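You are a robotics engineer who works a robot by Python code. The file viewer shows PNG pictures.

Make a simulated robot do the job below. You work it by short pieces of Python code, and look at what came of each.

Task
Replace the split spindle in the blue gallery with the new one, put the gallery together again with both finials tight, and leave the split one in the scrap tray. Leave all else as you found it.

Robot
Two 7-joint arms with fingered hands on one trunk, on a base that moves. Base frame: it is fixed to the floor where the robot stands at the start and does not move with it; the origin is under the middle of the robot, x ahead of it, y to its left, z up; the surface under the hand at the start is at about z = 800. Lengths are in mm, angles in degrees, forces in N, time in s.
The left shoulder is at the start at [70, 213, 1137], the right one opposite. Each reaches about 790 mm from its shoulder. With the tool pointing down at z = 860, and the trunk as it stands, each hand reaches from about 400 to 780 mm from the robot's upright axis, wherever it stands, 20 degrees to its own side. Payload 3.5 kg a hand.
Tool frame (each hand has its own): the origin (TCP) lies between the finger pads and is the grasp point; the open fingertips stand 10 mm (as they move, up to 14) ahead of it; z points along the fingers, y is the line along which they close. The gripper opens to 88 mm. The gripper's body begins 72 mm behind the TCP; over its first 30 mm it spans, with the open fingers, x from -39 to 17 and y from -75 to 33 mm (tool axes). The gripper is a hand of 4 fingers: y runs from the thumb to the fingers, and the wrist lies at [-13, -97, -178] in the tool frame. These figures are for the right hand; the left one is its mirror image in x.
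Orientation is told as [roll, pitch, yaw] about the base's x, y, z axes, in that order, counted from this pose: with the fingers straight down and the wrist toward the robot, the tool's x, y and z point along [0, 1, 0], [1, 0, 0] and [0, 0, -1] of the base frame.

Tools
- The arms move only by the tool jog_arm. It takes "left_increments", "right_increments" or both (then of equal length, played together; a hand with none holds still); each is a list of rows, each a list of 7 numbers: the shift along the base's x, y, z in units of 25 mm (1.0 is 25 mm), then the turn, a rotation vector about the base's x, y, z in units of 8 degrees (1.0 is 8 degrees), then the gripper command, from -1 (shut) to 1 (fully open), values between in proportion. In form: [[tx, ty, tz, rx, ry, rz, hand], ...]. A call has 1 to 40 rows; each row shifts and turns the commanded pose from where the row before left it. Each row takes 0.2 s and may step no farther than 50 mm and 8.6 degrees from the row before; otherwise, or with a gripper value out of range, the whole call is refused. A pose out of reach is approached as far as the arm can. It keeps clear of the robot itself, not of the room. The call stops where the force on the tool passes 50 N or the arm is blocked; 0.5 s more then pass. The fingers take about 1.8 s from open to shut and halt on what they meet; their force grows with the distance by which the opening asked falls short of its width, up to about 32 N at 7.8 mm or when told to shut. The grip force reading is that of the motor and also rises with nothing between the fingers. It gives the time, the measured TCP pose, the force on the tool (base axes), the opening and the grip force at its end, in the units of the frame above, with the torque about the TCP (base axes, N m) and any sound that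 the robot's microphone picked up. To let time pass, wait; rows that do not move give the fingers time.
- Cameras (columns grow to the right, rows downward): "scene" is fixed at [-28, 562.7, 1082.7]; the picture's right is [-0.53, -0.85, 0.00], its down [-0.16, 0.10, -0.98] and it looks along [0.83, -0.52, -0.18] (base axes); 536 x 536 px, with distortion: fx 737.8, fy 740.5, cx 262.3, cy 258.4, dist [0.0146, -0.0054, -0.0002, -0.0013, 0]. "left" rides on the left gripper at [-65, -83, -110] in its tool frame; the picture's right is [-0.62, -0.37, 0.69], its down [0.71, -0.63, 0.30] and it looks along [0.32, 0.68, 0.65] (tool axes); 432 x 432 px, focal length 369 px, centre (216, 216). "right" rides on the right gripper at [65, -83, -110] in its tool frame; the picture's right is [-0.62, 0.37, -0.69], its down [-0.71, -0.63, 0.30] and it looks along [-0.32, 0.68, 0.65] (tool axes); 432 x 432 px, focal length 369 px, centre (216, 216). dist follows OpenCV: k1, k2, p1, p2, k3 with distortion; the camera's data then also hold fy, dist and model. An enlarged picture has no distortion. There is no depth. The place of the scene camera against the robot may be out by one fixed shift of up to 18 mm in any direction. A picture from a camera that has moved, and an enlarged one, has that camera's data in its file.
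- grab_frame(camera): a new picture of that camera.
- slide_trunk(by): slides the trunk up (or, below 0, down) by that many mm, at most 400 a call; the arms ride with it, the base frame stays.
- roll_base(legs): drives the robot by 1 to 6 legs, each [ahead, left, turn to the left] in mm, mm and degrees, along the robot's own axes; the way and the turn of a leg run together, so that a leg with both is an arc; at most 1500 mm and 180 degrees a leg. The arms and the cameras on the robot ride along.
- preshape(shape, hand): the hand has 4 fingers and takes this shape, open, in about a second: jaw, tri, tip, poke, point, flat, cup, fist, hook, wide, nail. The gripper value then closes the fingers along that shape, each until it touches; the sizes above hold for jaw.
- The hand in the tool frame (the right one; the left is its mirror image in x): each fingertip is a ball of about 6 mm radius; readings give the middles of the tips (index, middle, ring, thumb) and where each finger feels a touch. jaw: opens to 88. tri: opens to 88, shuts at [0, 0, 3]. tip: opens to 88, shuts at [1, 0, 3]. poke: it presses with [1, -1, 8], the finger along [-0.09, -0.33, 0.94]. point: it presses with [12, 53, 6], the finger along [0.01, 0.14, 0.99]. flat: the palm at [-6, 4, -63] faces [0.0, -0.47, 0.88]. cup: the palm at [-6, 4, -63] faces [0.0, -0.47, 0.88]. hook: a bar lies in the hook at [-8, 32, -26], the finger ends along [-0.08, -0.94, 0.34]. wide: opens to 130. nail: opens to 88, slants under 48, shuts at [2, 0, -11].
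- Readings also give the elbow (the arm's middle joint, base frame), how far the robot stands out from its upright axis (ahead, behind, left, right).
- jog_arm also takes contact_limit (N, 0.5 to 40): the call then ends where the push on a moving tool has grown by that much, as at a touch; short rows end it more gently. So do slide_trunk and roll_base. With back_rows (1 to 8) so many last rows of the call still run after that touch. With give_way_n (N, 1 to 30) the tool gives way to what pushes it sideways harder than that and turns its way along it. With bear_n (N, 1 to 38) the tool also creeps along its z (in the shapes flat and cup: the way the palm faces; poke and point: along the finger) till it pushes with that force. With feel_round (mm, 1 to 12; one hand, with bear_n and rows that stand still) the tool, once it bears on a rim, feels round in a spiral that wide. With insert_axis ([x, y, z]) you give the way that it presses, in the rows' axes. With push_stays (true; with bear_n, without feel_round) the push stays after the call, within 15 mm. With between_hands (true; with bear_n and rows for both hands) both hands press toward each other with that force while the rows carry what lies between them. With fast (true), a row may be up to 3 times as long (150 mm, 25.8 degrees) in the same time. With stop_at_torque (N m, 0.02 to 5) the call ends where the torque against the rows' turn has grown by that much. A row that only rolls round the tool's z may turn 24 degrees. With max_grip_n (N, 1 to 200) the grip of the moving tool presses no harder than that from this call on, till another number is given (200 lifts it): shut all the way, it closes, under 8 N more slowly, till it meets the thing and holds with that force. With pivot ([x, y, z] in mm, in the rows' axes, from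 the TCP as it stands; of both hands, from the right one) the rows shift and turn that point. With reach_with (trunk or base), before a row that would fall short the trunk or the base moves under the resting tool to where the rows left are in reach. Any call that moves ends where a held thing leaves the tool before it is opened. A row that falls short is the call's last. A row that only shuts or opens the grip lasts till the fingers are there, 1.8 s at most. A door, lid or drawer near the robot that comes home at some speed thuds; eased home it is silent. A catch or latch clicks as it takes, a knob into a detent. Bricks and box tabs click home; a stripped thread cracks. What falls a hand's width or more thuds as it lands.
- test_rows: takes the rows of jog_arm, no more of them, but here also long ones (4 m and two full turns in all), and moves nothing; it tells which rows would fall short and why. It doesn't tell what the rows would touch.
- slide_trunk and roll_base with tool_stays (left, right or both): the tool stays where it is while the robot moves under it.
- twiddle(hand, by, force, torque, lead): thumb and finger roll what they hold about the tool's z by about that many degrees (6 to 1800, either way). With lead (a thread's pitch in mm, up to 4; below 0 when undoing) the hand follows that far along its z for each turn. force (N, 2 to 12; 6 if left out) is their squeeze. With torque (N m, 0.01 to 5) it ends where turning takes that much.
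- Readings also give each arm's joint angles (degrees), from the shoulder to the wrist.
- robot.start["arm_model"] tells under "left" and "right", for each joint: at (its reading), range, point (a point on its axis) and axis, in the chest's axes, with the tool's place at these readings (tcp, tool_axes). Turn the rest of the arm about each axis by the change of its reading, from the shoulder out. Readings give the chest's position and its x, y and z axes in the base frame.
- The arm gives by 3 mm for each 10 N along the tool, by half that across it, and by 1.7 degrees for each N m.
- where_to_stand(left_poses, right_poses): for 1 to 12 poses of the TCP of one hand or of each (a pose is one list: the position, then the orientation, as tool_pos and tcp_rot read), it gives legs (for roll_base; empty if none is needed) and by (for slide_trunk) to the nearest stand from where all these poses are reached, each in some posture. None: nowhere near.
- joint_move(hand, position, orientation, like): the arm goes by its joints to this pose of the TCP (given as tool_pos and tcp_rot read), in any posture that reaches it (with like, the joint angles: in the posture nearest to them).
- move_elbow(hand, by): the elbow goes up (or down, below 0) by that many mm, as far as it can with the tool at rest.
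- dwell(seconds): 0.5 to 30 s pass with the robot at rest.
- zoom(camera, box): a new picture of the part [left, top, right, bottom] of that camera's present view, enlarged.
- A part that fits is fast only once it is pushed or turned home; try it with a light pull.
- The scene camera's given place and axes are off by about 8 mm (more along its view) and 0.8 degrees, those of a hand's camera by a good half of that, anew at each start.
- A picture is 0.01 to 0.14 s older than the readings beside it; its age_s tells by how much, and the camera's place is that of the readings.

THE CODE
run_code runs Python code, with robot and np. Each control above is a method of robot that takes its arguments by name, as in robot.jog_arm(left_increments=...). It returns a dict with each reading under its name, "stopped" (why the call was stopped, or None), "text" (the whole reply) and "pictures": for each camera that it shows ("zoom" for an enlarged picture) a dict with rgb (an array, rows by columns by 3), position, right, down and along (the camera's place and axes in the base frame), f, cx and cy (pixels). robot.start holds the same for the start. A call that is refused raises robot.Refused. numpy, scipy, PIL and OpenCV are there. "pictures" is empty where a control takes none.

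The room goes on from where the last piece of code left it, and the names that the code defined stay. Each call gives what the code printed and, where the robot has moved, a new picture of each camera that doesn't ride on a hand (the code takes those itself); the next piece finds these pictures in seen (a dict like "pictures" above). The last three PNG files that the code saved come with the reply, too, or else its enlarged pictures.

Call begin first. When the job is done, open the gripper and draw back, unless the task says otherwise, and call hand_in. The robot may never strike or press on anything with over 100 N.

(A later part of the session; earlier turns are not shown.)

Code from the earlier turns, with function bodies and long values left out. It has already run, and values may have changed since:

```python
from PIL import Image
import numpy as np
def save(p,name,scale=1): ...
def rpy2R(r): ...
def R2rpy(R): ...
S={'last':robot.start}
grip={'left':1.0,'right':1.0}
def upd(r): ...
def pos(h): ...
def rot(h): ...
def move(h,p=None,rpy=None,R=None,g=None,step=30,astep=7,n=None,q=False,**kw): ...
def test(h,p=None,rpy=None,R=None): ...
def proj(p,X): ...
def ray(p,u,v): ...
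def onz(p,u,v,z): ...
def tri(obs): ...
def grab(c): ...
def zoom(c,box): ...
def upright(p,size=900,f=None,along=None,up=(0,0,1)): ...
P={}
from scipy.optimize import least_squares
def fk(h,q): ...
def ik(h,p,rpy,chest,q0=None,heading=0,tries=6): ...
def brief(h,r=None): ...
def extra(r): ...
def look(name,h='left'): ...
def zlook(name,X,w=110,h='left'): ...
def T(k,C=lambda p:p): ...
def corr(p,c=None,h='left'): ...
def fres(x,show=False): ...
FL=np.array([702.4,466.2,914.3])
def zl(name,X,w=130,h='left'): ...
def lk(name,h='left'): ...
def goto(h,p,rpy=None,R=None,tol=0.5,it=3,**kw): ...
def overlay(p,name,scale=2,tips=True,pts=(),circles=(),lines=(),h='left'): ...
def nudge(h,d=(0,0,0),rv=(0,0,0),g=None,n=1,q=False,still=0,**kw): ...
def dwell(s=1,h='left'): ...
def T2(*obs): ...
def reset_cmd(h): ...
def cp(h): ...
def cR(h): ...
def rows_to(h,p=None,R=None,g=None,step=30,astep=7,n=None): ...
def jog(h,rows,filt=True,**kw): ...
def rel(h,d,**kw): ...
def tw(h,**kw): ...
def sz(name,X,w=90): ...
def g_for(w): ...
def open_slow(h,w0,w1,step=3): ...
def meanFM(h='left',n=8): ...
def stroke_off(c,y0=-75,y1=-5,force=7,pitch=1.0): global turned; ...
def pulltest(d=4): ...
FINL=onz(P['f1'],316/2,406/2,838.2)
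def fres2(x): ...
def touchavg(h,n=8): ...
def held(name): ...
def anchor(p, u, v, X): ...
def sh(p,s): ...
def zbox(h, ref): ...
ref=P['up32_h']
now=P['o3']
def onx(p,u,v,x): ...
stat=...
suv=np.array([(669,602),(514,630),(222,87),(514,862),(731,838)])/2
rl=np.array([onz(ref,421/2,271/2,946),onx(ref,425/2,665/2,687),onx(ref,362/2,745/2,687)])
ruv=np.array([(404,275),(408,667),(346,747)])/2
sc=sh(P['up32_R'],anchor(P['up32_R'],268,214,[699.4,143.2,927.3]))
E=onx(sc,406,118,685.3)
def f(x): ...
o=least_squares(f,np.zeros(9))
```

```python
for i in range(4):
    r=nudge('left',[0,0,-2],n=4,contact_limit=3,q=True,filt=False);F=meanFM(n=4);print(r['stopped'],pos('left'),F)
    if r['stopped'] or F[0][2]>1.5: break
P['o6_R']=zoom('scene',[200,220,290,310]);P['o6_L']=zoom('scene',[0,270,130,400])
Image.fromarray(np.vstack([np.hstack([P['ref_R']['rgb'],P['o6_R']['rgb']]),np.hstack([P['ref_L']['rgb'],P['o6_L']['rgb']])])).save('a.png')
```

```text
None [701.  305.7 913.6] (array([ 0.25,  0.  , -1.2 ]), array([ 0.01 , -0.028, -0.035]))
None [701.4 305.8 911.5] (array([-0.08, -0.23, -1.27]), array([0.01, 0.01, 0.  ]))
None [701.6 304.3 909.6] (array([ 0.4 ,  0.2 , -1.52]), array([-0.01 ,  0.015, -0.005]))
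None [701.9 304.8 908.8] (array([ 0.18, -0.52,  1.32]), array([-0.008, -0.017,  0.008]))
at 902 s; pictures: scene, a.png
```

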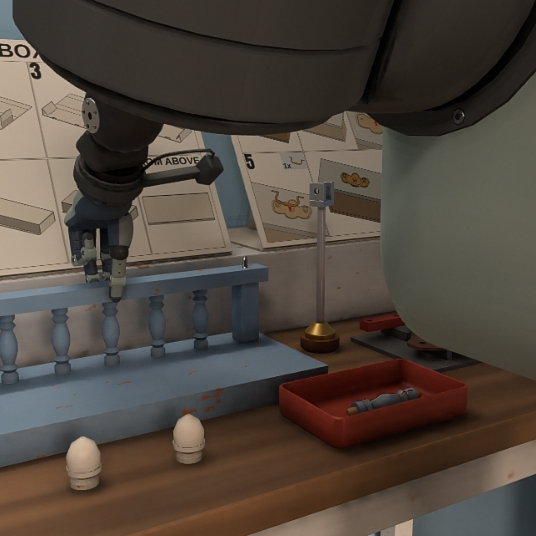

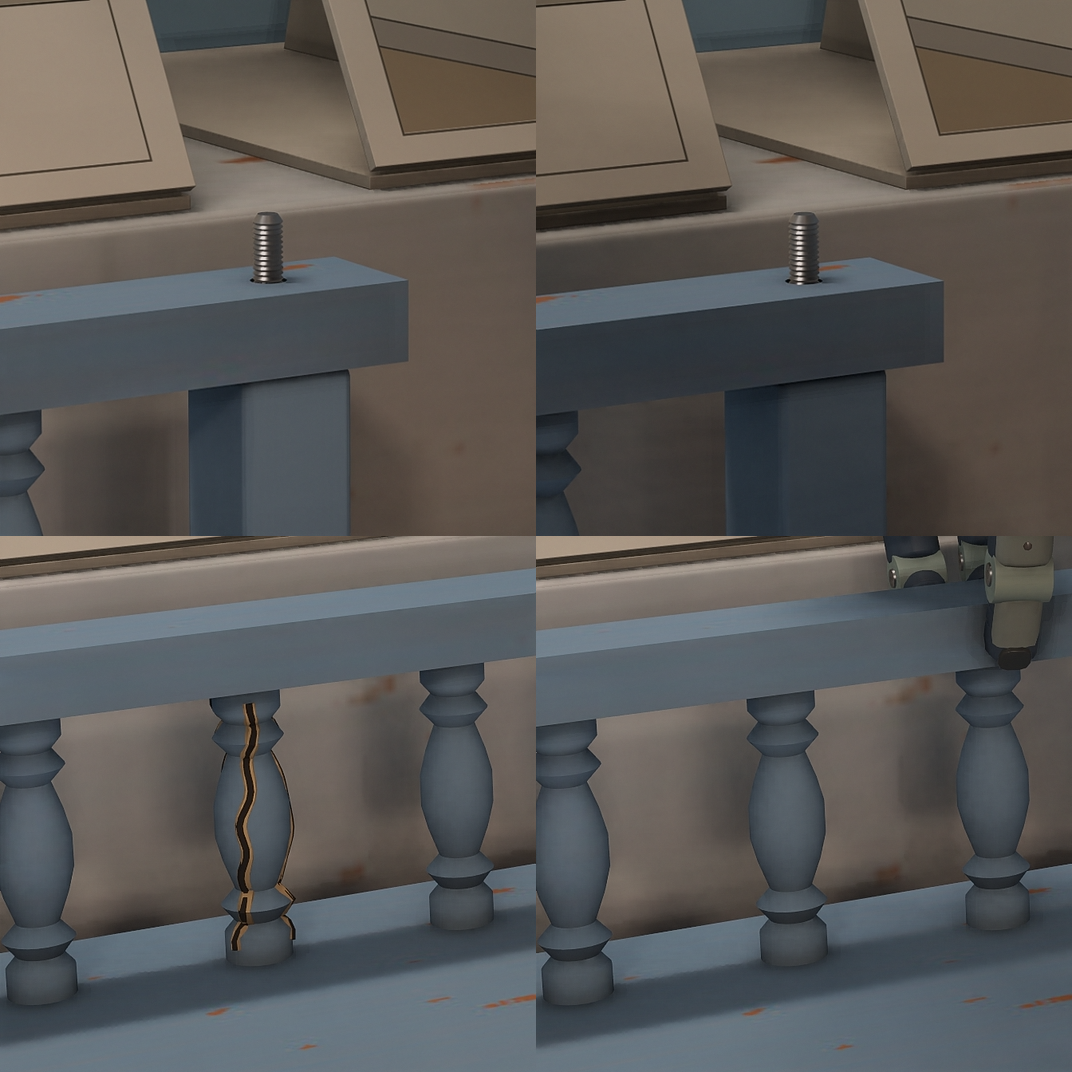

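```python
open_slow('left',21,46)
nudge('left',[0,0,70],n=6)
ch=np.array(S['last']['chest position'])
for d in [(0,0,0),(-30,-80,0)]:
  print(d)
  for p,y in [([699,143,937],-75),([699,143,937],-5),([702,466,937],-30),([702,466,937],45),([514,399,821],0),([511,309,821],-5),([514,399,960],0),([511,309,960],-5)]:
    print(p,y,ik('left',p,[0,0,y],ch+d,q0=S['last']['left_joint angles'],tries=1))
brief('right')
```

```text
left t 904.9 stop None pos [703.0, 305.3, 908.3] rot [0.1, 0.2, -0.6] F [0.5, 0.0, 0.8] M [0.02, -0.01, -0.01] open 44.8 gf 0.1 elb [440.6, 474.5, 1251.0]
left t 906.5 stop None pos [700.9, 305.1, 978.1] rot [0.1, 0.2, -0.6] F [-0.6, 0.0, 0.8] M [0.03, -0.01, 0.0] open 45.1 gf 0.0 elb [424.1, 482.0, 1286.9]
(0, 0, 0)
[699, 143, 937] -75 (array([105.,  -7.,  51.,  46.,  21., -41., -78.]), np.float64(0.0), 16, array([ 453.,  396., 1194.]))
[699, 143, 937] -5 (array([107., -16.,  65.,  53.,  60.,   3., -22.]), np.float64(0.0), 7, array([ 436.,  350., 1206.]))
[702, 466, 937] -30 (array([118.,  41.,  49.,  87.,  33., -11., -68.]), np.float64(0.0), 51, array([ 386.,  635., 1229.]))
[702, 466, 937] 45 (array([126.,   5.,  27.,  84.,  53.,  -9.,  26.]), np.float64(0.0), 28, array([ 423.,  468., 1287.]))
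[514, 399, 821] 0 (array([114.,  25.,  38., 132.,  48.,  44.,   6.]), np.float64(0.0), 12, array([ 428.,  563., 1230.]))
[511, 309, 821] -5 (array([113.,   6.,  46., 127.,  55.,  39.,  20.]), np.float64(0.0), 17, array([ 449.,  465., 1232.]))
[514, 399, 960] 0 (array([141.,  31.,  47., 140.,  56.,  18.,  10.]), np.float64(0.0), 4, array([ 349.,  588., 1330.]))
[511, 309, 960] -5 (array([137.,  14.,  56., 134.,  57.,  14.,  19.]), np.float64(0.0), 10, array([ 378.,  503., 1340.]))
(-30, -80, 0)
[699, 143, 937] -75 (array([105.,   0.,  44.,  45.,  13., -48., -78.]), np.float64(0.0), 23, array([ 428.,  357., 1194.]))
[699, 143, 937] -5 (array([110.,  -3.,  59.,  63.,  53.,   1., -24.]), np.float64(0.0), 20, array([ 419.,  334., 1222.]))
[702, 466, 937] -30 (array([115.,  42.,  46.,  70.,  30., -24., -77.]), np.float64(0.0), 54, array([ 357.,  559., 1216.]))
[702, 466, 937] 45 (array([123.,  12.,  21.,  75.,  47., -10.,  15.]), np.float64(0.0), 35, array([ 397.,  426., 1272.]))
[514, 399, 821] 0 (array([109.,  55.,  46., 127.,  42.,  40., -33.]), np.float64(0.0), 17, array([ 321.,  606., 1178.]))
[511, 309, 821] -5 (array([110.,  31.,  45., 126.,  45.,  41., -11.]), np.float64(0.0), 18, array([ 392.,  512., 1209.]))
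[514, 399, 960] 0 (array([139.,  54.,  46., 133.,  59.,  17., -18.]), np.float64(0.0), 11, array([ 280.,  601., 1268.]))
[511, 309, 960] -5 (array([136.,  34.,  50., 134.,  55.,  17.,  -3.]), np.float64(0.0), 10, array([ 329.,  521., 1310.]))
right t 906.5 stop None pos [469.8, 57.8, 1060.0] rot [0.1, 0.0, 19.8] F [0.1, 0.4, 0.3] M [0.03, 0.0, 0.01] open 32.5 gf 0.1 elb [235.1, -202.5, 1300.7]
at 907 s; pictures: scene
```

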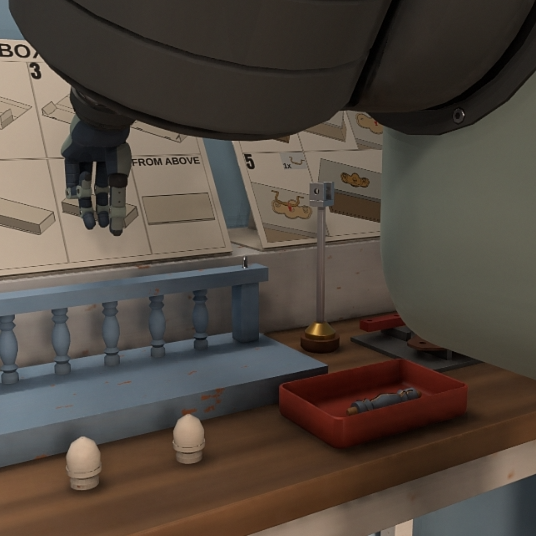

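```python
move('left',[600,470,1050],rpy=[0,0,0],step=20)
move('right',[480,170,1110],rpy=[0,5,13],step=20,astep=4)
r=upd(robot.move_elbow(hand='right',by=60));reset_cmd('right');brief('right');print(r['stands out'])
```

```text
left t 909.8 stop None pos [599.5, 469.8, 1050.4] rot [0.2, 0.1, -0.1] F [0.5, 0.1, 0.5] M [0.0, 0.02, -0.01] open 45.1 gf 0.1 elb [305.1, 643.1, 1324.1]
right t 911.7 stop None pos [478.3, 170.0, 1110.8] rot [0.0, 4.9, 13.1] F [0.2, -1.0, 0.9] M [-0.01, -0.01, 0.0] open 32.5 gf 0.0 elb [288.6, -89.8, 1375.5]
right t 912.7 stop None pos [479.4, 170.4, 1109.6] rot [0.1, 4.9, 13.1] F [0.1, 0.1, -0.2] M [0.04, -0.02, 0.0] open 32.5 gf 0.1 elb [248.1, -67.6, 1400.9]
   >> right hand out of reach, approached as far as the arm can: row 1
[560.0, 265.0, 472.0, 383.0]
at 913 s; pictures: scene
```

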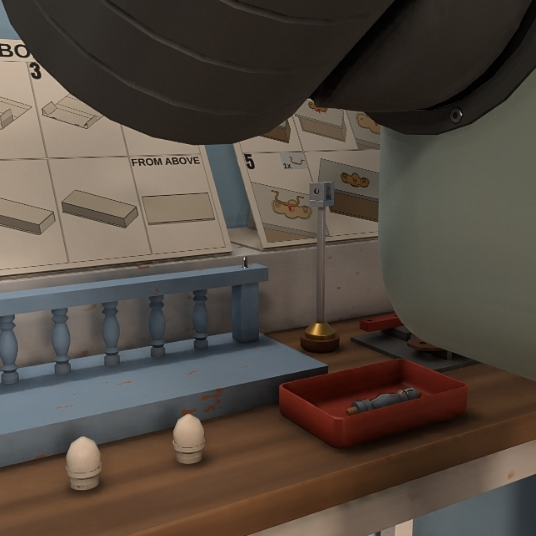

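```python
r=upd(robot.roll_base(legs=[[-30,-150,0]],contact_limit=10));print(r['stopped'],r['robot x, y, heading'],r['stands out']);extra(r)
reset_cmd('left');reset_cmd('right');brief('right')
r=upd(robot.preshape(shape='tip',hand='left'));grip['left']=1
move('left',[690,470,985],rpy=[0,0,0],step=20,g=g_for(44))
z=zl('p1',FL+[0,0,8],w=110);overlay(z,'a.png',tips=False,pts=[FL+[0,0,12.5],[688.7,489.2,914.1]],circles=[(FL,3.6)])
move('left',[690,480,985],rpy=[0,0,-50],step=20)
z=zl('p2',FL+[0,0,8],w=110);overlay(z,'b.png',tips=False,pts=[FL+[0,0,12.5],[688.7,489.2,914.1]],circles=[(FL,3.6)])
move('left',[560,420,985],rpy=[0,0,0],step=20)
move('left',np.r_[FINL[:2],872],rpy=[0,0,0],step=20)
z=zl('p3',FINL+[0,0,20],w=150);overlay(z,'c.png',tips=False,pts=[FINL+[0,0,38.2]],circles=[(FINL+[0,0,15.5],13.5)])
```

```text
None [66.3, 96.4, -0.2] [559.0, 265.0, 472.0, 384.0]
right t 916.3 stop None pos [449.8, 18.4, 1109.8] rot [0.1, 4.9, 13.0] F [-0.2, -1.1, 1.0] M [-0.03, 0.0, 0.0] open 32.5 gf 0.0 elb [216.4, -217.5, 1405.0]
left t 920.5 stop None pos [691.8, 470.8, 985.2] rot [0.1, 0.1, -0.2] F [-0.2, -0.8, 0.1] M [0.0, 0.01, -0.04] open 43.1 gf 0.0 elb [325.0, 503.3, 1259.9]
left t 922.7 stop None pos [691.0, 479.7, 984.0] rot [-0.4, -0.1, -50.1] F [-0.3, -0.1, 0.2] M [-0.01, 0.0, 0.01] open 43.1 gf 0.0 elb [358.2, 487.7, 1226.0]
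left t 924.8 stop None pos [560.4, 420.1, 986.2] rot [-0.2, -0.2, 0.0] F [0.2, 0.0, 1.2] M [0.0, -0.01, -0.02] open 43.1 gf 0.2 elb [235.7, 554.9, 1268.8]
left t 926.5 stop None pos [514.6, 399.5, 871.1] rot [0.1, 0.3, -0.1] F [-0.5, 0.9, 0.0] M [0.0, 0.0, -0.02] open 43.1 gf 0.0 elb [254.5, 569.2, 1222.8]
at 927 s; pictures: scene, a.png, b.png, c.png
```

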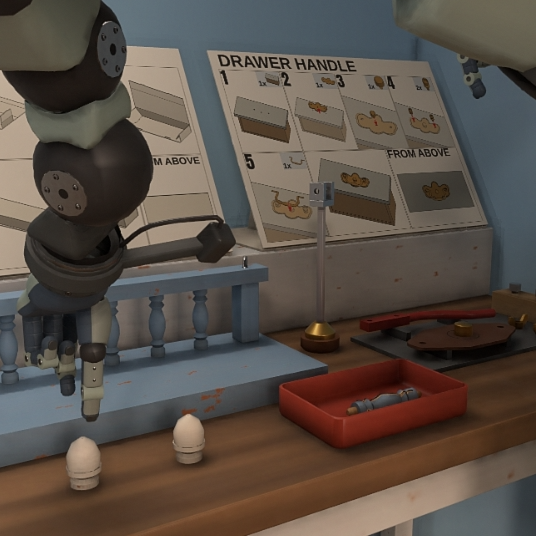

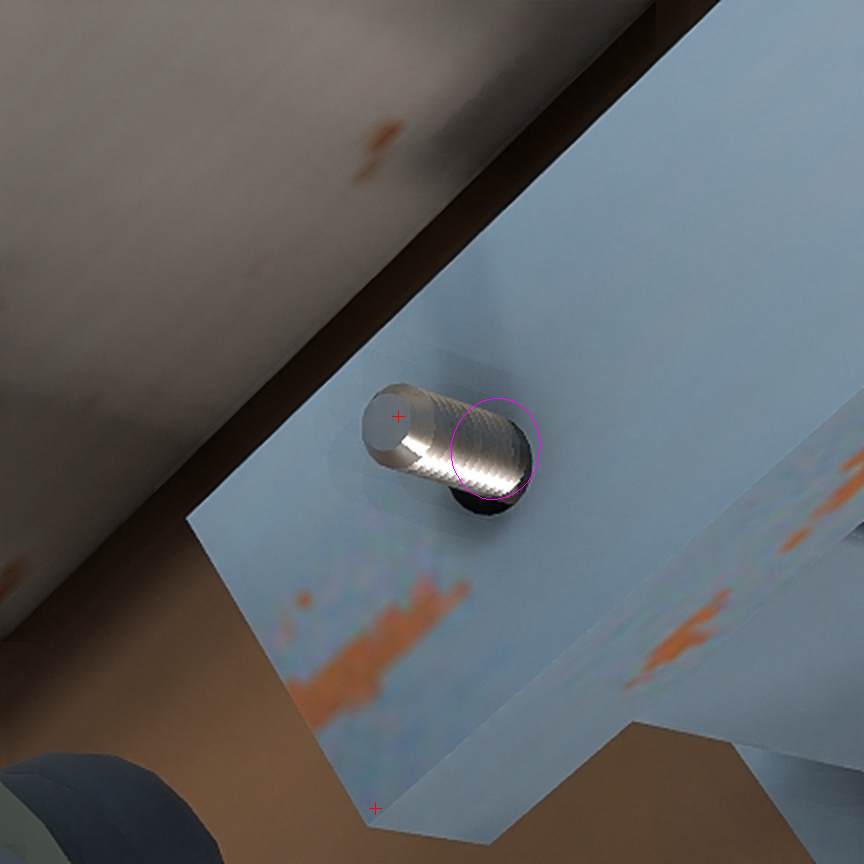

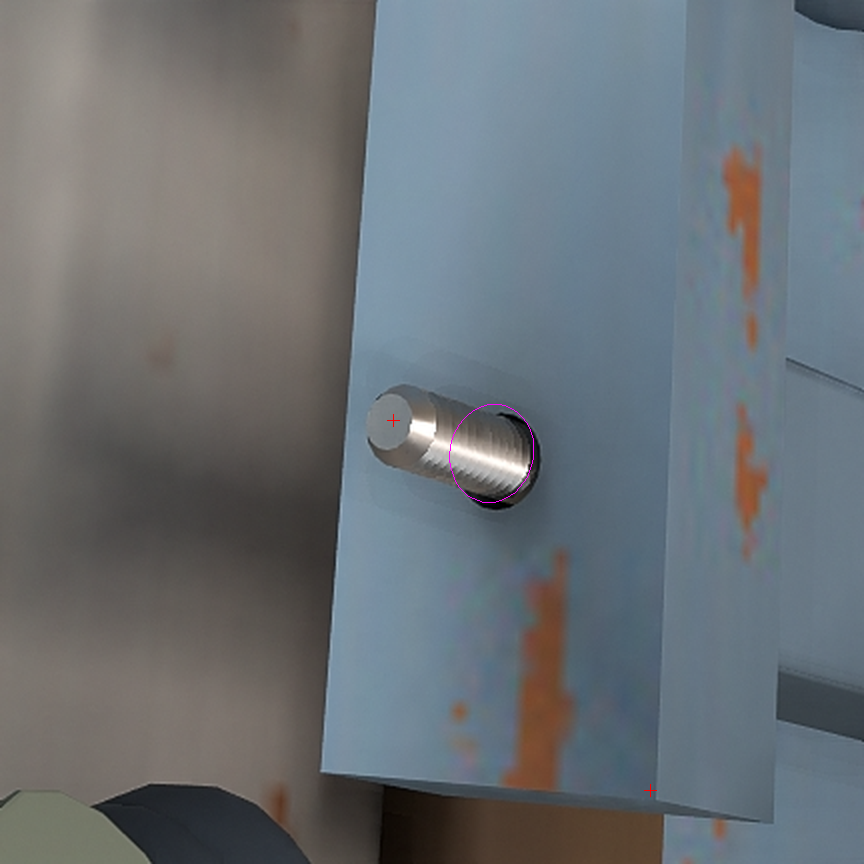

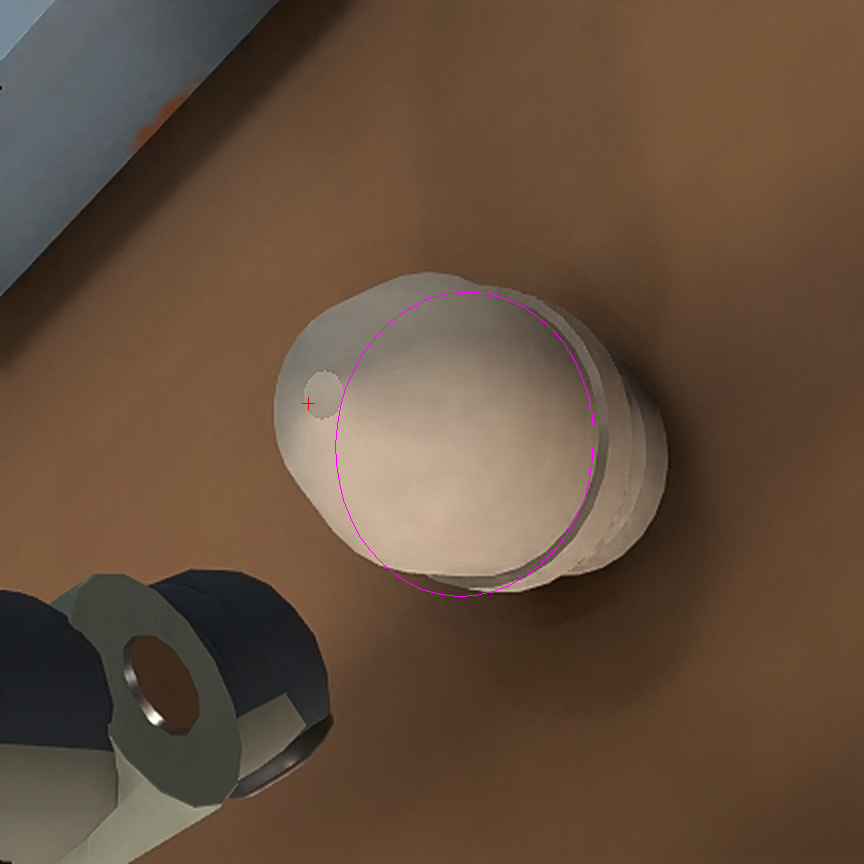

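```python
Ft=onz(P['p3'],323/2,395/2,838.2);print(Ft,Ft-P['p3']['tcp'])
d=Ft-P['p3']['tcp']
nudge('left',[d[0]+0.5,d[1],821.3-pos('left')[2]],n=6,contact_limit=3,filt=False)
def fin_view(name,w=200):
    # fixed box on the grasp point
    z=corr(zoom('left',[132,186,332,386]));z['tcp']=pos('left');z['R']=rot('left');P[name]=z;return z
z=fin_view('p4');c=pos('left');overlay(z,'a.png',pts=[np.r_[c[:2],838.2]],circles=[(np.r_[c[:2],815.5],13.5),(np.r_[c[:2],800],11)])
nudge('left',g=-1,max_grip_n=7,still=2);A,B=touchavg('left',4);print(meanFM(n=2))
z=fin_view('p5');c=pos('left');overlay(z,'b.png',pts=[np.r_[c[:2],838.2]],circles=[(np.r_[c[:2],815.5],13.5),(np.r_[c[:2],800],11)])
save(sz('p5s',pos('left')+[0,0,-6],w=90),'c.png',1.5)
```

```text
[513.45380197 397.47556946 838.2       ] [ -1.14619803  -2.02443054 -32.9       ]
left t 928.9 stop None pos [513.6, 397.7, 821.9] rot [0.1, 0.3, -0.1] F [-0.5, -0.3, -0.5] M [-0.02, 0.02, 0.01] open 43.1 gf 0.0 elb [270.8, 563.9, 1201.6]
left t 930.8 stop None pos [513.3, 397.7, 822.0] rot [0.1, 0.3, -0.1] F [-0.1, 0.9, 0.0] M [0.0, -0.03, -0.01] open 21.0 gf 6.7 elb [270.8, 563.9, 1201.6]
touch [[1.1, 13.2, 2.8], [1.1, -13.2, 2.0]] tips [[0.3, 16.0, 2.3], [-0.4, -17.0, 1.8]] 4
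(array([ 0. , -0.2,  0.2]), array([-0.01 , -0.005,  0.   ]))
at 934 s; pictures: scene, a.png, b.png, c.png
```

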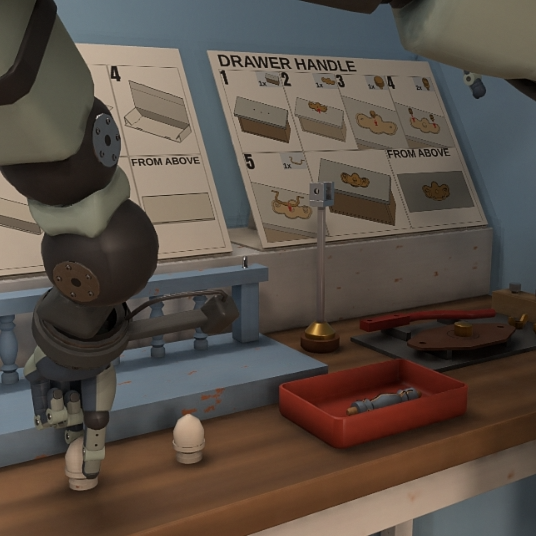

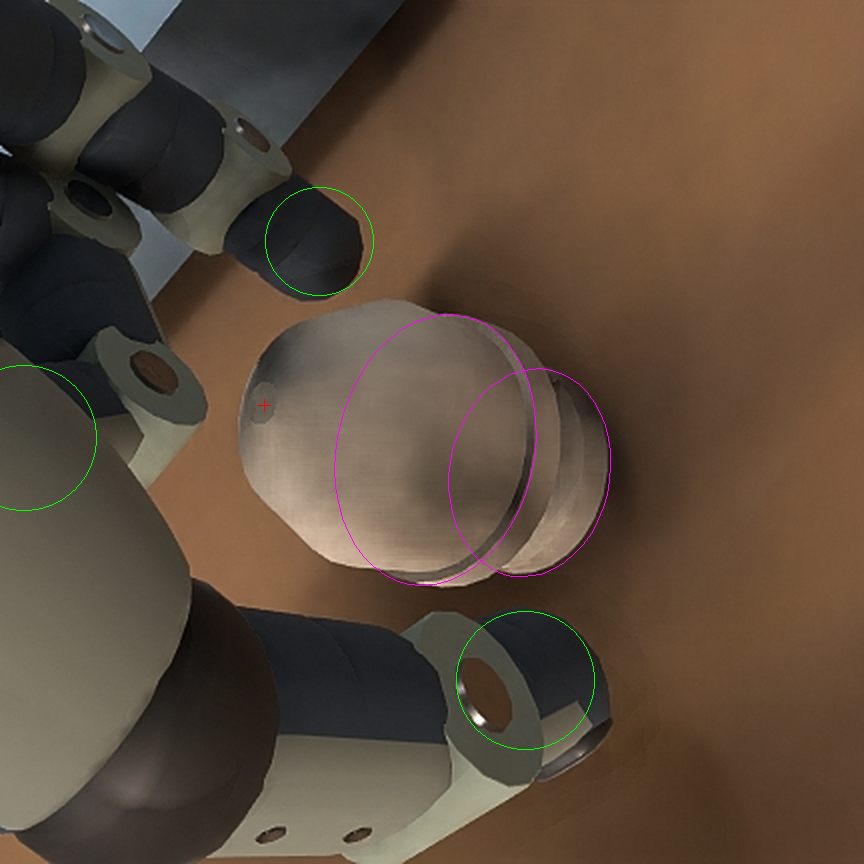

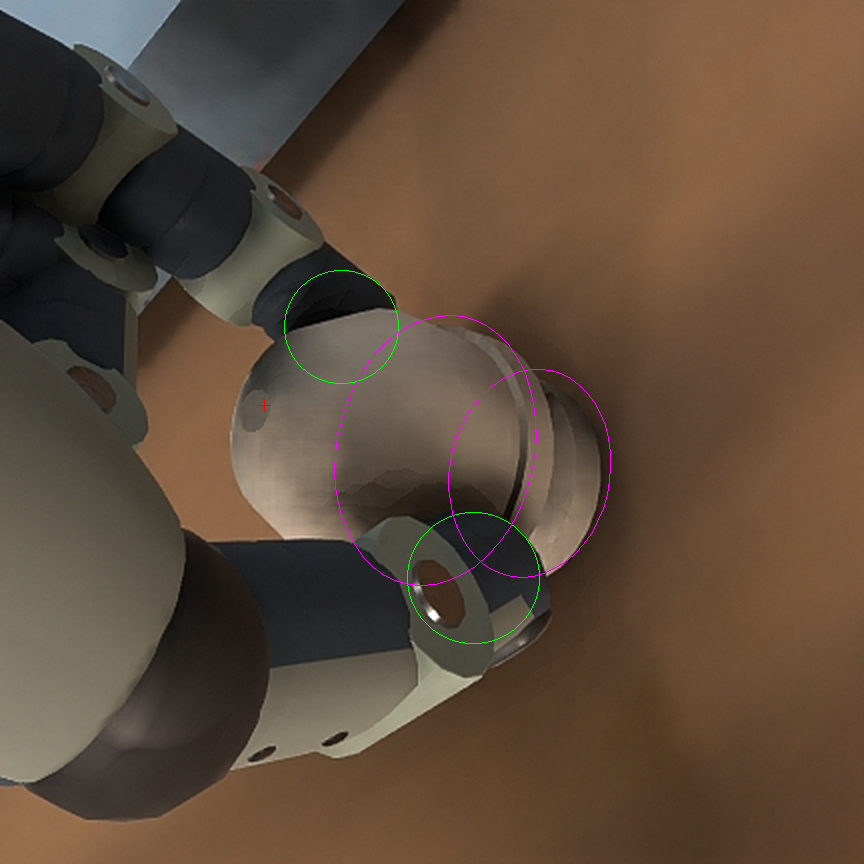

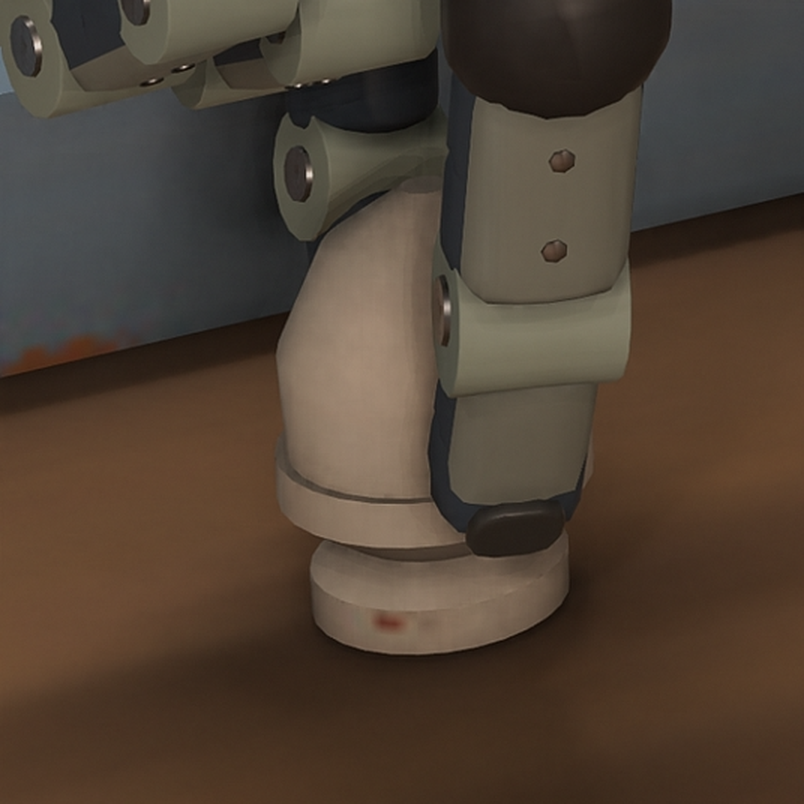

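```python
nudge('left',[0,0,20],n=5,filt=False)
nudge('left',[0,0,120],n=8)
move('left',[620,440,985],rpy=[0,0,0],step=15)
move('left',[702.8,465.5,985],rpy=[0,0,0],step=15)
move('left',[702.8,465.5,966],rpy=[0,0,0],step=6,contact_limit=3)
SL=np.array([702.6,466.7,926.8])
def toolcirc(off,zs): return [(pos('left')+rot('left')@np.array([off[0],off[1],z]),r) for z,r in zs]
z=zl('q1',pos('left')+[0,0,-20],w=170);overlay(z,'a.png',tips=False,pts=[SL,pos('left')+rot('left')@[1.2,0,-16.2]],circles=toolcirc((1.2,0),[(6.5,13.5),(22,11)]))
```

```text
left t 935.3 stop None pos [512.5, 397.0, 841.9] rot [0.0, 0.3, -0.1] F [0.0, -0.1, -0.7] M [0.02, 0.01, 0.0] open 21.2 gf 7.0 elb [264.0, 567.5, 1208.9]
left t 937.3 stop None pos [512.5, 397.5, 962.3] rot [0.0, 0.3, -0.1] F [-0.1, 0.6, -1.2] M [-0.01, 0.02, -0.04] open 21.2 gf 7.1 elb [221.2, 568.3, 1254.4]
left t 939.4 stop None pos [620.5, 439.9, 983.9] rot [0.1, 0.4, -0.2] F [-0.3, -0.3, -0.5] M [0.03, 0.0, 0.02] open 21.2 gf 6.7 elb [275.1, 528.4, 1275.3]
left t 941.2 stop None pos [702.4, 465.7, 985.1] rot [0.1, -0.3, -0.1] F [0.4, 0.2, -0.2] M [0.03, -0.01, -0.01] open 20.7 gf 6.9 elb [331.2, 489.3, 1262.7]
left t 942.4 stop None pos [704.0, 467.2, 965.2] rot [0.1, -0.3, -0.1] F [0.2, 0.8, 0.1] M [-0.04, 0.02, 0.0] open 20.4 gf 7.5 elb [335.6, 493.4, 1254.8]
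at 942 s; pictures: scene, a.png
```

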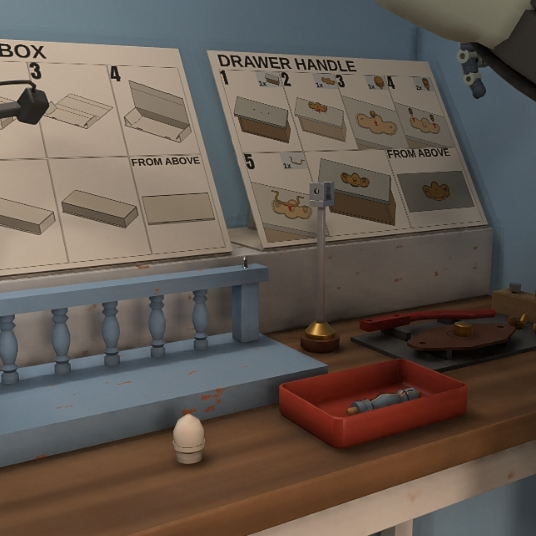

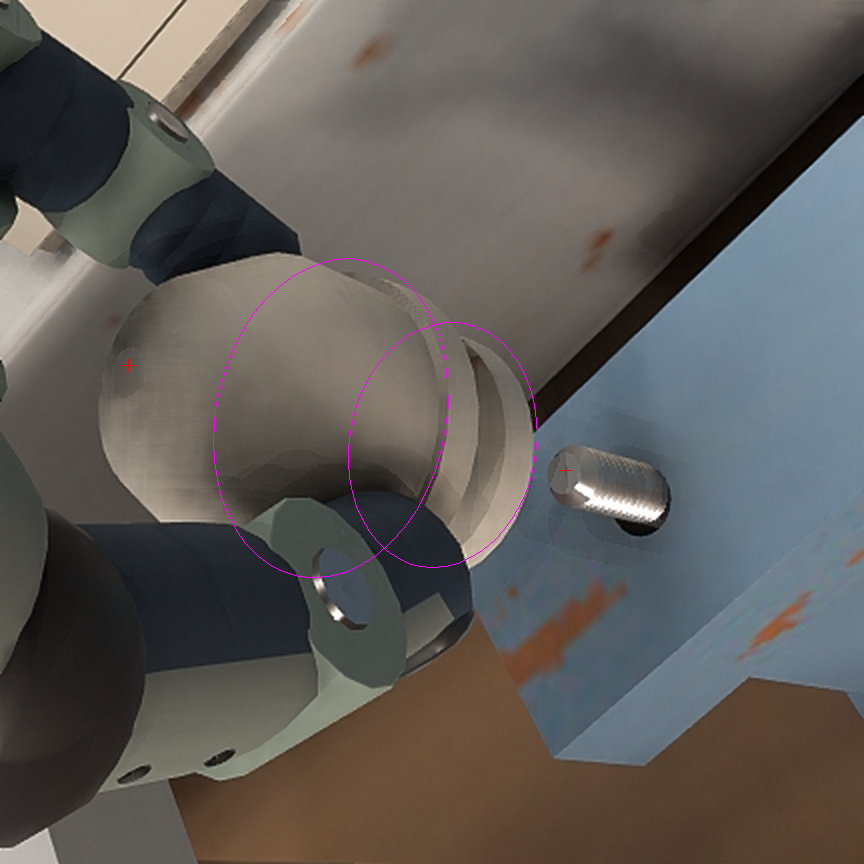

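```python
nudge('left',[-1.2,-2.0,-1.5],n=2,still=1,filt=False)
z=zl('q2',pos('left')+[0,0,-20],w=170)
B0=pos('left')+rot('left')@[1.7,-0.2,22]
overlay(z,'a.png',tips=False,pts=[np.r_[B0[:2],926.8],np.r_[B0[:2],914.3]],circles=toolcirc((1.7,-0.2),[(6.5,13.5),(22,11)]))
```

```text
left t 943.0 stop None pos [701.6, 463.7, 963.9] rot [0.2, -0.3, -0.1] F [0.4, -0.3, 0.5] M [0.0, 0.03, 0.0] open 20.2 gf 6.6 elb [337.7, 490.8, 1253.7]
at 943 s; pictures: scene, a.png
```

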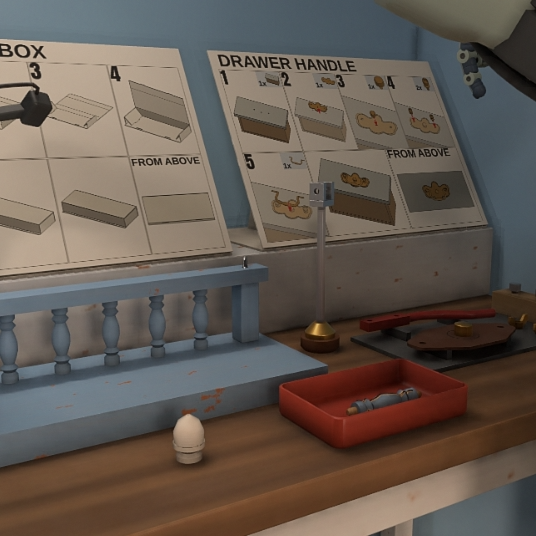

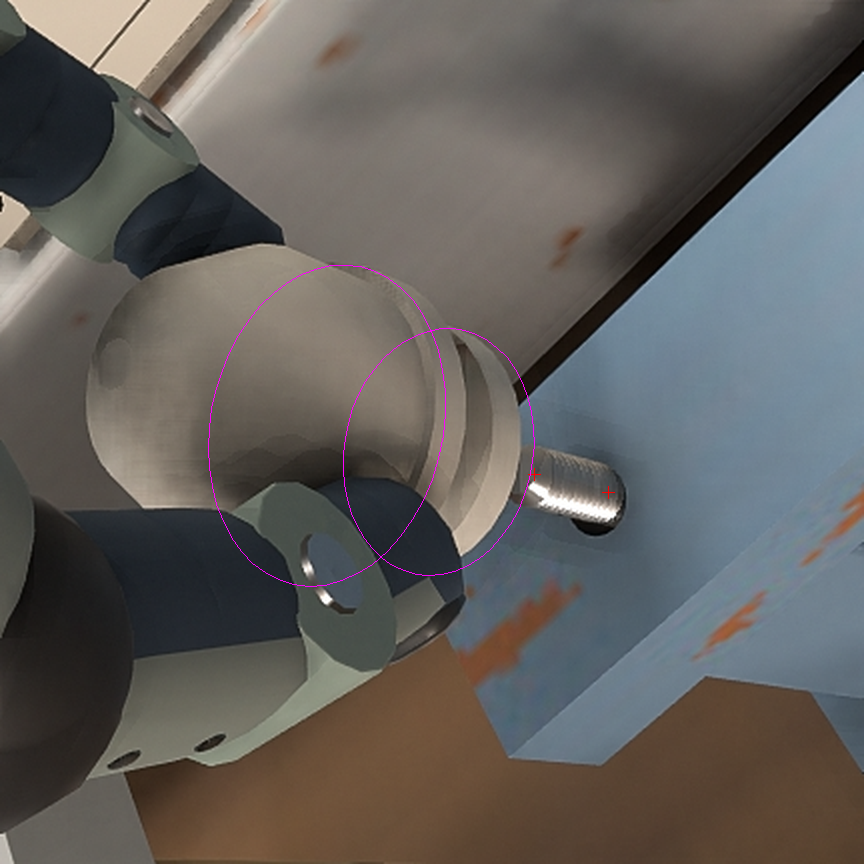

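```python
nudge('left',[-0.4,0.6,-11],n=6,contact_limit=2.5,filt=False)
r=nudge('left',[0,0,-15],n=20,contact_limit=2,filt=False)
print(meanFM(n=3))
z=fin_view('q3');overlay(z,'a.png',tips=False,pts=[FL+[0,0,42.4],[688.7,489.2,914.1]],circles=[(FL+[0,0,19.7],13.5),(FL+[0,0,4.2],11)])
```

```text
left t 944.5 stop None pos [701.5, 464.6, 952.3] rot [0.1, -0.3, -0.1] F [0.2, 1.0, 0.1] M [0.01, 0.03, 0.02] open 20.2 gf 7.1 elb [339.7, 493.5, 1249.1]
left t 948.4 stop stopped in row 17 (left hand): the force on the tool changed by as much as was asked; the commanded pose now lies on the row's line, as far along as the tool got pos [701.7, 464.9, 940.4] rot [0.1, -0.3, 0.0] F [1.6, 0.0, -0.4] M [-0.03, -0.01, 0.05] open 20.2 gf 7.3 elb [338.3, 495.9, 1238.9]
   >> stopped in row 17 (left hand): the force on the tool changed by as much as was asked; the commanded pose now lies on the row's line, as far along as the tool got
(array([ 2.1 ,  1.67, -1.03]), array([ 0.013, -0.01 ,  0.04 ]))
at 950 s; pictures: scene, a.png
```

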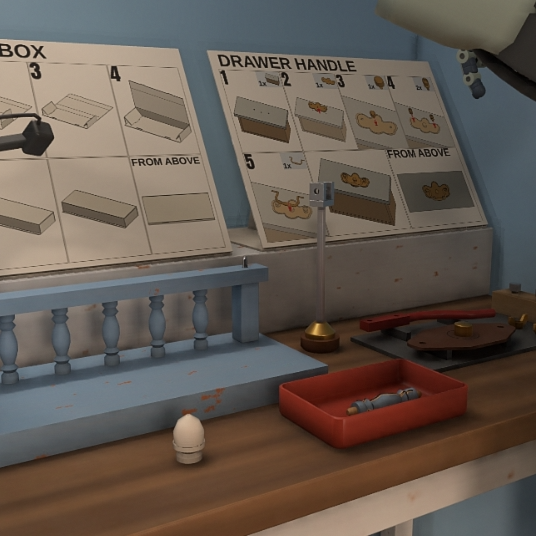

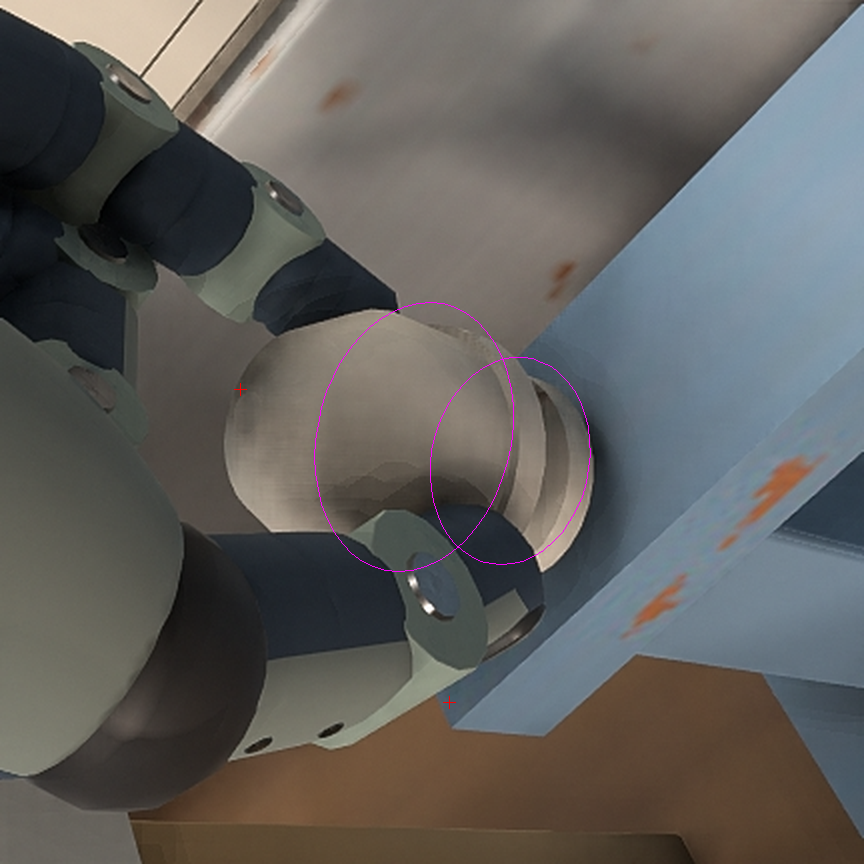

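```python
nudge('left',[0.9,0.8,-0.8],n=2,still=1,filt=False);print(meanFM(n=3))
for i in range(3):
    r=nudge('left',[0,0,-0.15],rv=[0,0,-15],n=3,q=True,filt=False,stop_at_torque=0.15);print(r['stopped'],pos('left'),S['last']['left_tcp_rot'],meanFM(n=4))
    if r['stopped']: break
z=fin_view('q4');overlay(z,'a.png',tips=False,pts=[FL+[0,0,42.4],[688.7,489.2,914.1]],circles=[(FL+[0,0,19.7],13.5),(FL+[0,0,4.2],11)])
```

```text
left t 950.6 stop None pos [702.4, 465.1, 940.1] rot [0.1, -0.3, 0.0] F [0.7, 0.3, 0.0] M [-0.01, -0.02, 0.0] open 20.7 gf 7.1 elb [338.8, 497.3, 1238.6]
(array([0.  , 0.17, 0.47]), array([0.013, 0.007, 0.043]))
None [702.5 465.4 939.9] [0.1, 0.0, -14.8] (array([ 0.2 , -0.25,  0.6 ]), array([ 0.02 , -0.005,  0.025]))
None [702.3 465.1 940.5] [-0.4, -0.2, -30.1] (array([-1.05, -1.65, -0.02]), array([ 0.02 , -0.02 ,  0.023]))
None [702.2 465.2 940.3] [-0.2, -0.1, -44.6] (array([-1.48, -1.55, -0.6 ]), array([ 0.005, -0.002,  0.012]))
at 961 s; pictures: scene, a.png
```

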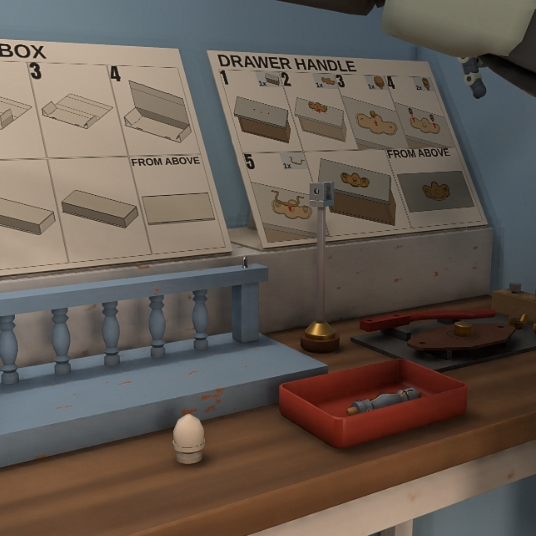

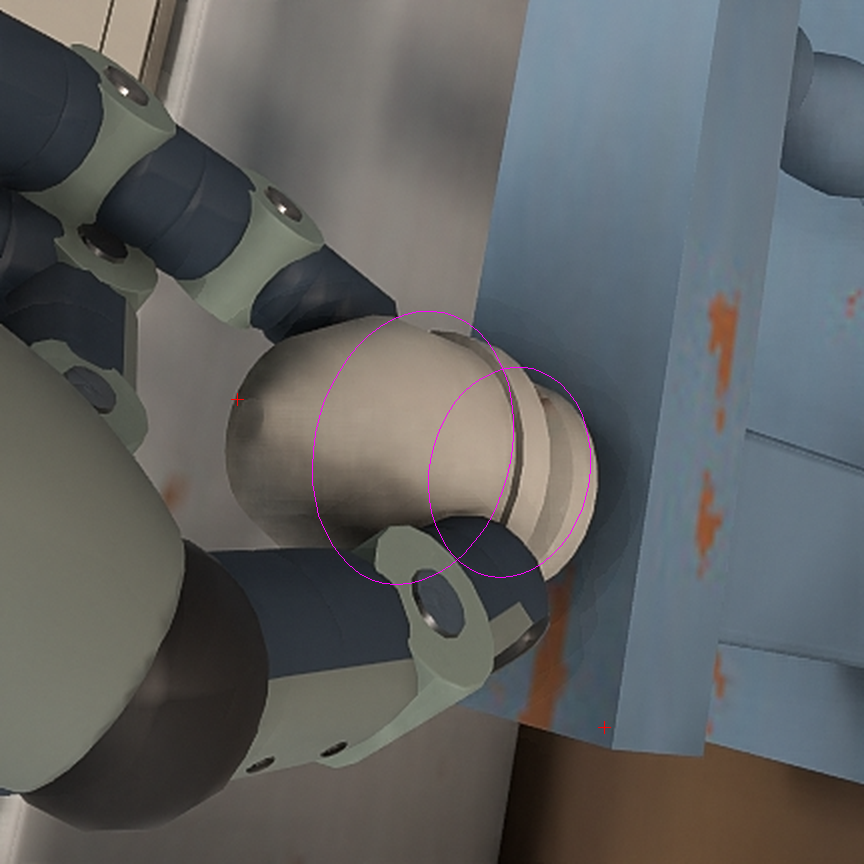

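```python
turned=45
def stroke_on(c,y0=35,y1=-35,force=7,lim=0.12,push=0.4):
    global turned
    nudge('left',g=g_for(36),still=1,q=True)
    z=c[2]+max(0,4.1-turned/360)
    move('left',[c[0],c[1],z],rpy=[0,0,y0],astep=8,q=True)
    assert not S['last']['stopped'],S['last']['stopped']
    nudge('left',g=-1,max_grip_n=force,still=1,q=True)
    a0=S['last']['left_tcp_rot'][2]
    r=nudge('left',[0,0,(y1-y0)/360-push],rv=[0,0,y1-y0],n=12,q=True,filt=False,stop_at_torque=lim)
    turned+=a0-r['left_tcp_rot'][2]
    F,M=meanFM(n=3)
    print(round(turned),r['stopped'],pos('left'),r['left_tcp_rot'],F,M,r['left_opening']);extra(r)
    return r,M
CL=np.array([702.1,466.8,936.0])
for i in range(7):
    r,M=stroke_on(CL)
    if r['stopped']: break
z=fin_view('q5');overlay(z,'a.png',tips=False,pts=[FL+[0,0,41],[688.7,489.2,914.1]],circles=[(FL+[0,0,18.2],13.5),(FL+[0,0,2.7],11)])
```

```text
115 None [703.9 466.5 940. ] [-0.2, 0.4, -34.9] [ 1.47 -0.13  0.07] [ 0.007 -0.023  0.027] 21.5
185 None [702.6 466.4 941.9] [-0.3, 0.3, -34.8] [ 0.97 -0.63  0.17] [0.01 0.   0.02] 17.6
255 None [702.2 468.1 940.4] [-0.1, 0.2, -34.9] [ 1.67  0.   -0.33] [-0.007 -0.01   0.013] 21.3
324 None [702.1 466.5 941. ] [0.1, -0.1, -35.0] [ 1.67 -0.53 -0.07] [-0.013  0.003  0.033] 18.8
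395 None [703.3 466.5 941.6] [0.1, 0.2, -35.0] [ 2.47 -0.93 -0.17] [ 0.01  -0.013  0.02 ] 19.1
465 None [701.6 466.7 940.8] [0.1, 0.0, -35.0] [-1.2 -1.6 -0. ] [-0.007  0.02   0.007] 21.9
534 None [701.2 467.8 941.6] [-0.2, 0.1, -34.8] [ 0.9 -0.8  0.2] [-0.013  0.007  0.027] 22.9
at 1032 s; pictures: scene, a.png
```

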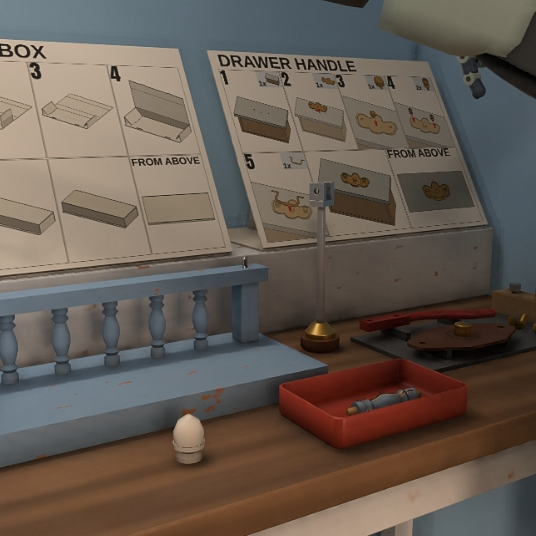

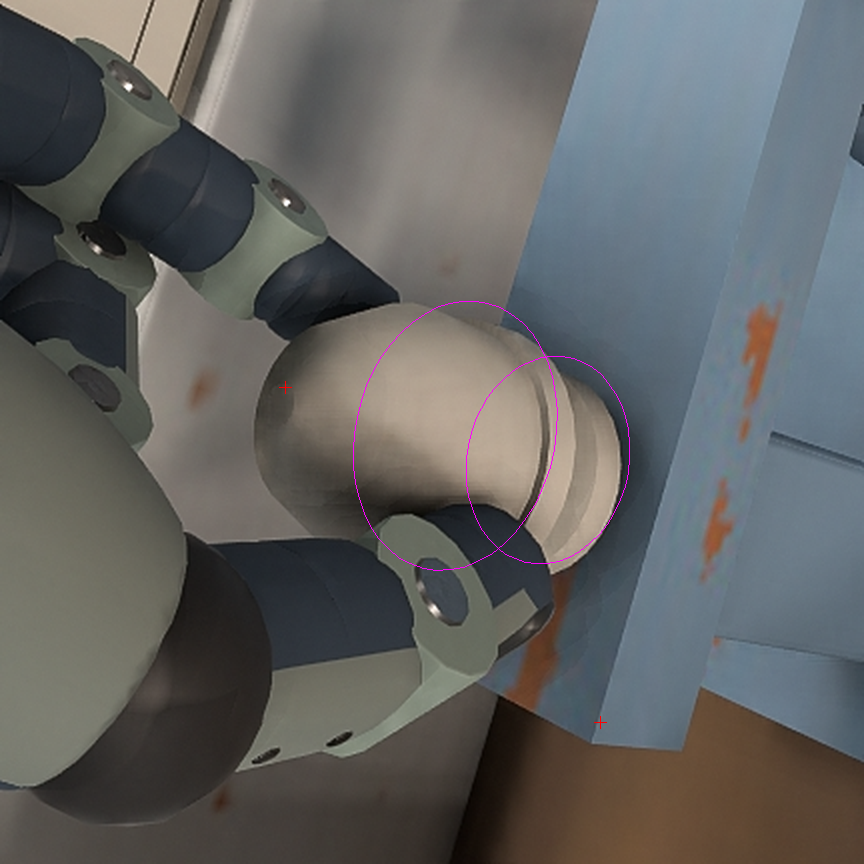

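```python
z0=cp('left')[2]
r=nudge('left',[0,0,3.5],n=7,contact_limit=2.5,q=True,filt=False);print(r['stopped'],pos('left'),meanFM(n=3))
z=fin_view('q6');Image.fromarray(np.hstack([P['q5']['rgb'],z['rgb']])).resize((1296,648)).save('a.png')
move('left',np.r_[cp('left')[:2],z0],filt=False)
```

```text
stopped in row 5 (left hand): the force on the tool changed by as much as was asked; the commanded pose now lies on the row's line, as far along as the tool got [701.  467.9 941.7] (array([1.23, 0.03, 0.27]), array([-0.02 , -0.02 ,  0.023]))
left t 1035.9 stop None pos [701.5, 467.4, 941.1] rot [-0.2, 0.0, -34.9] F [0.5, -0.9, 1.7] M [0.03, 0.0, 0.02] open 23.0 gf 7.5 elb [351.7, 493.5, 1215.5]
at 1036 s; pictures: scene, a.png
```

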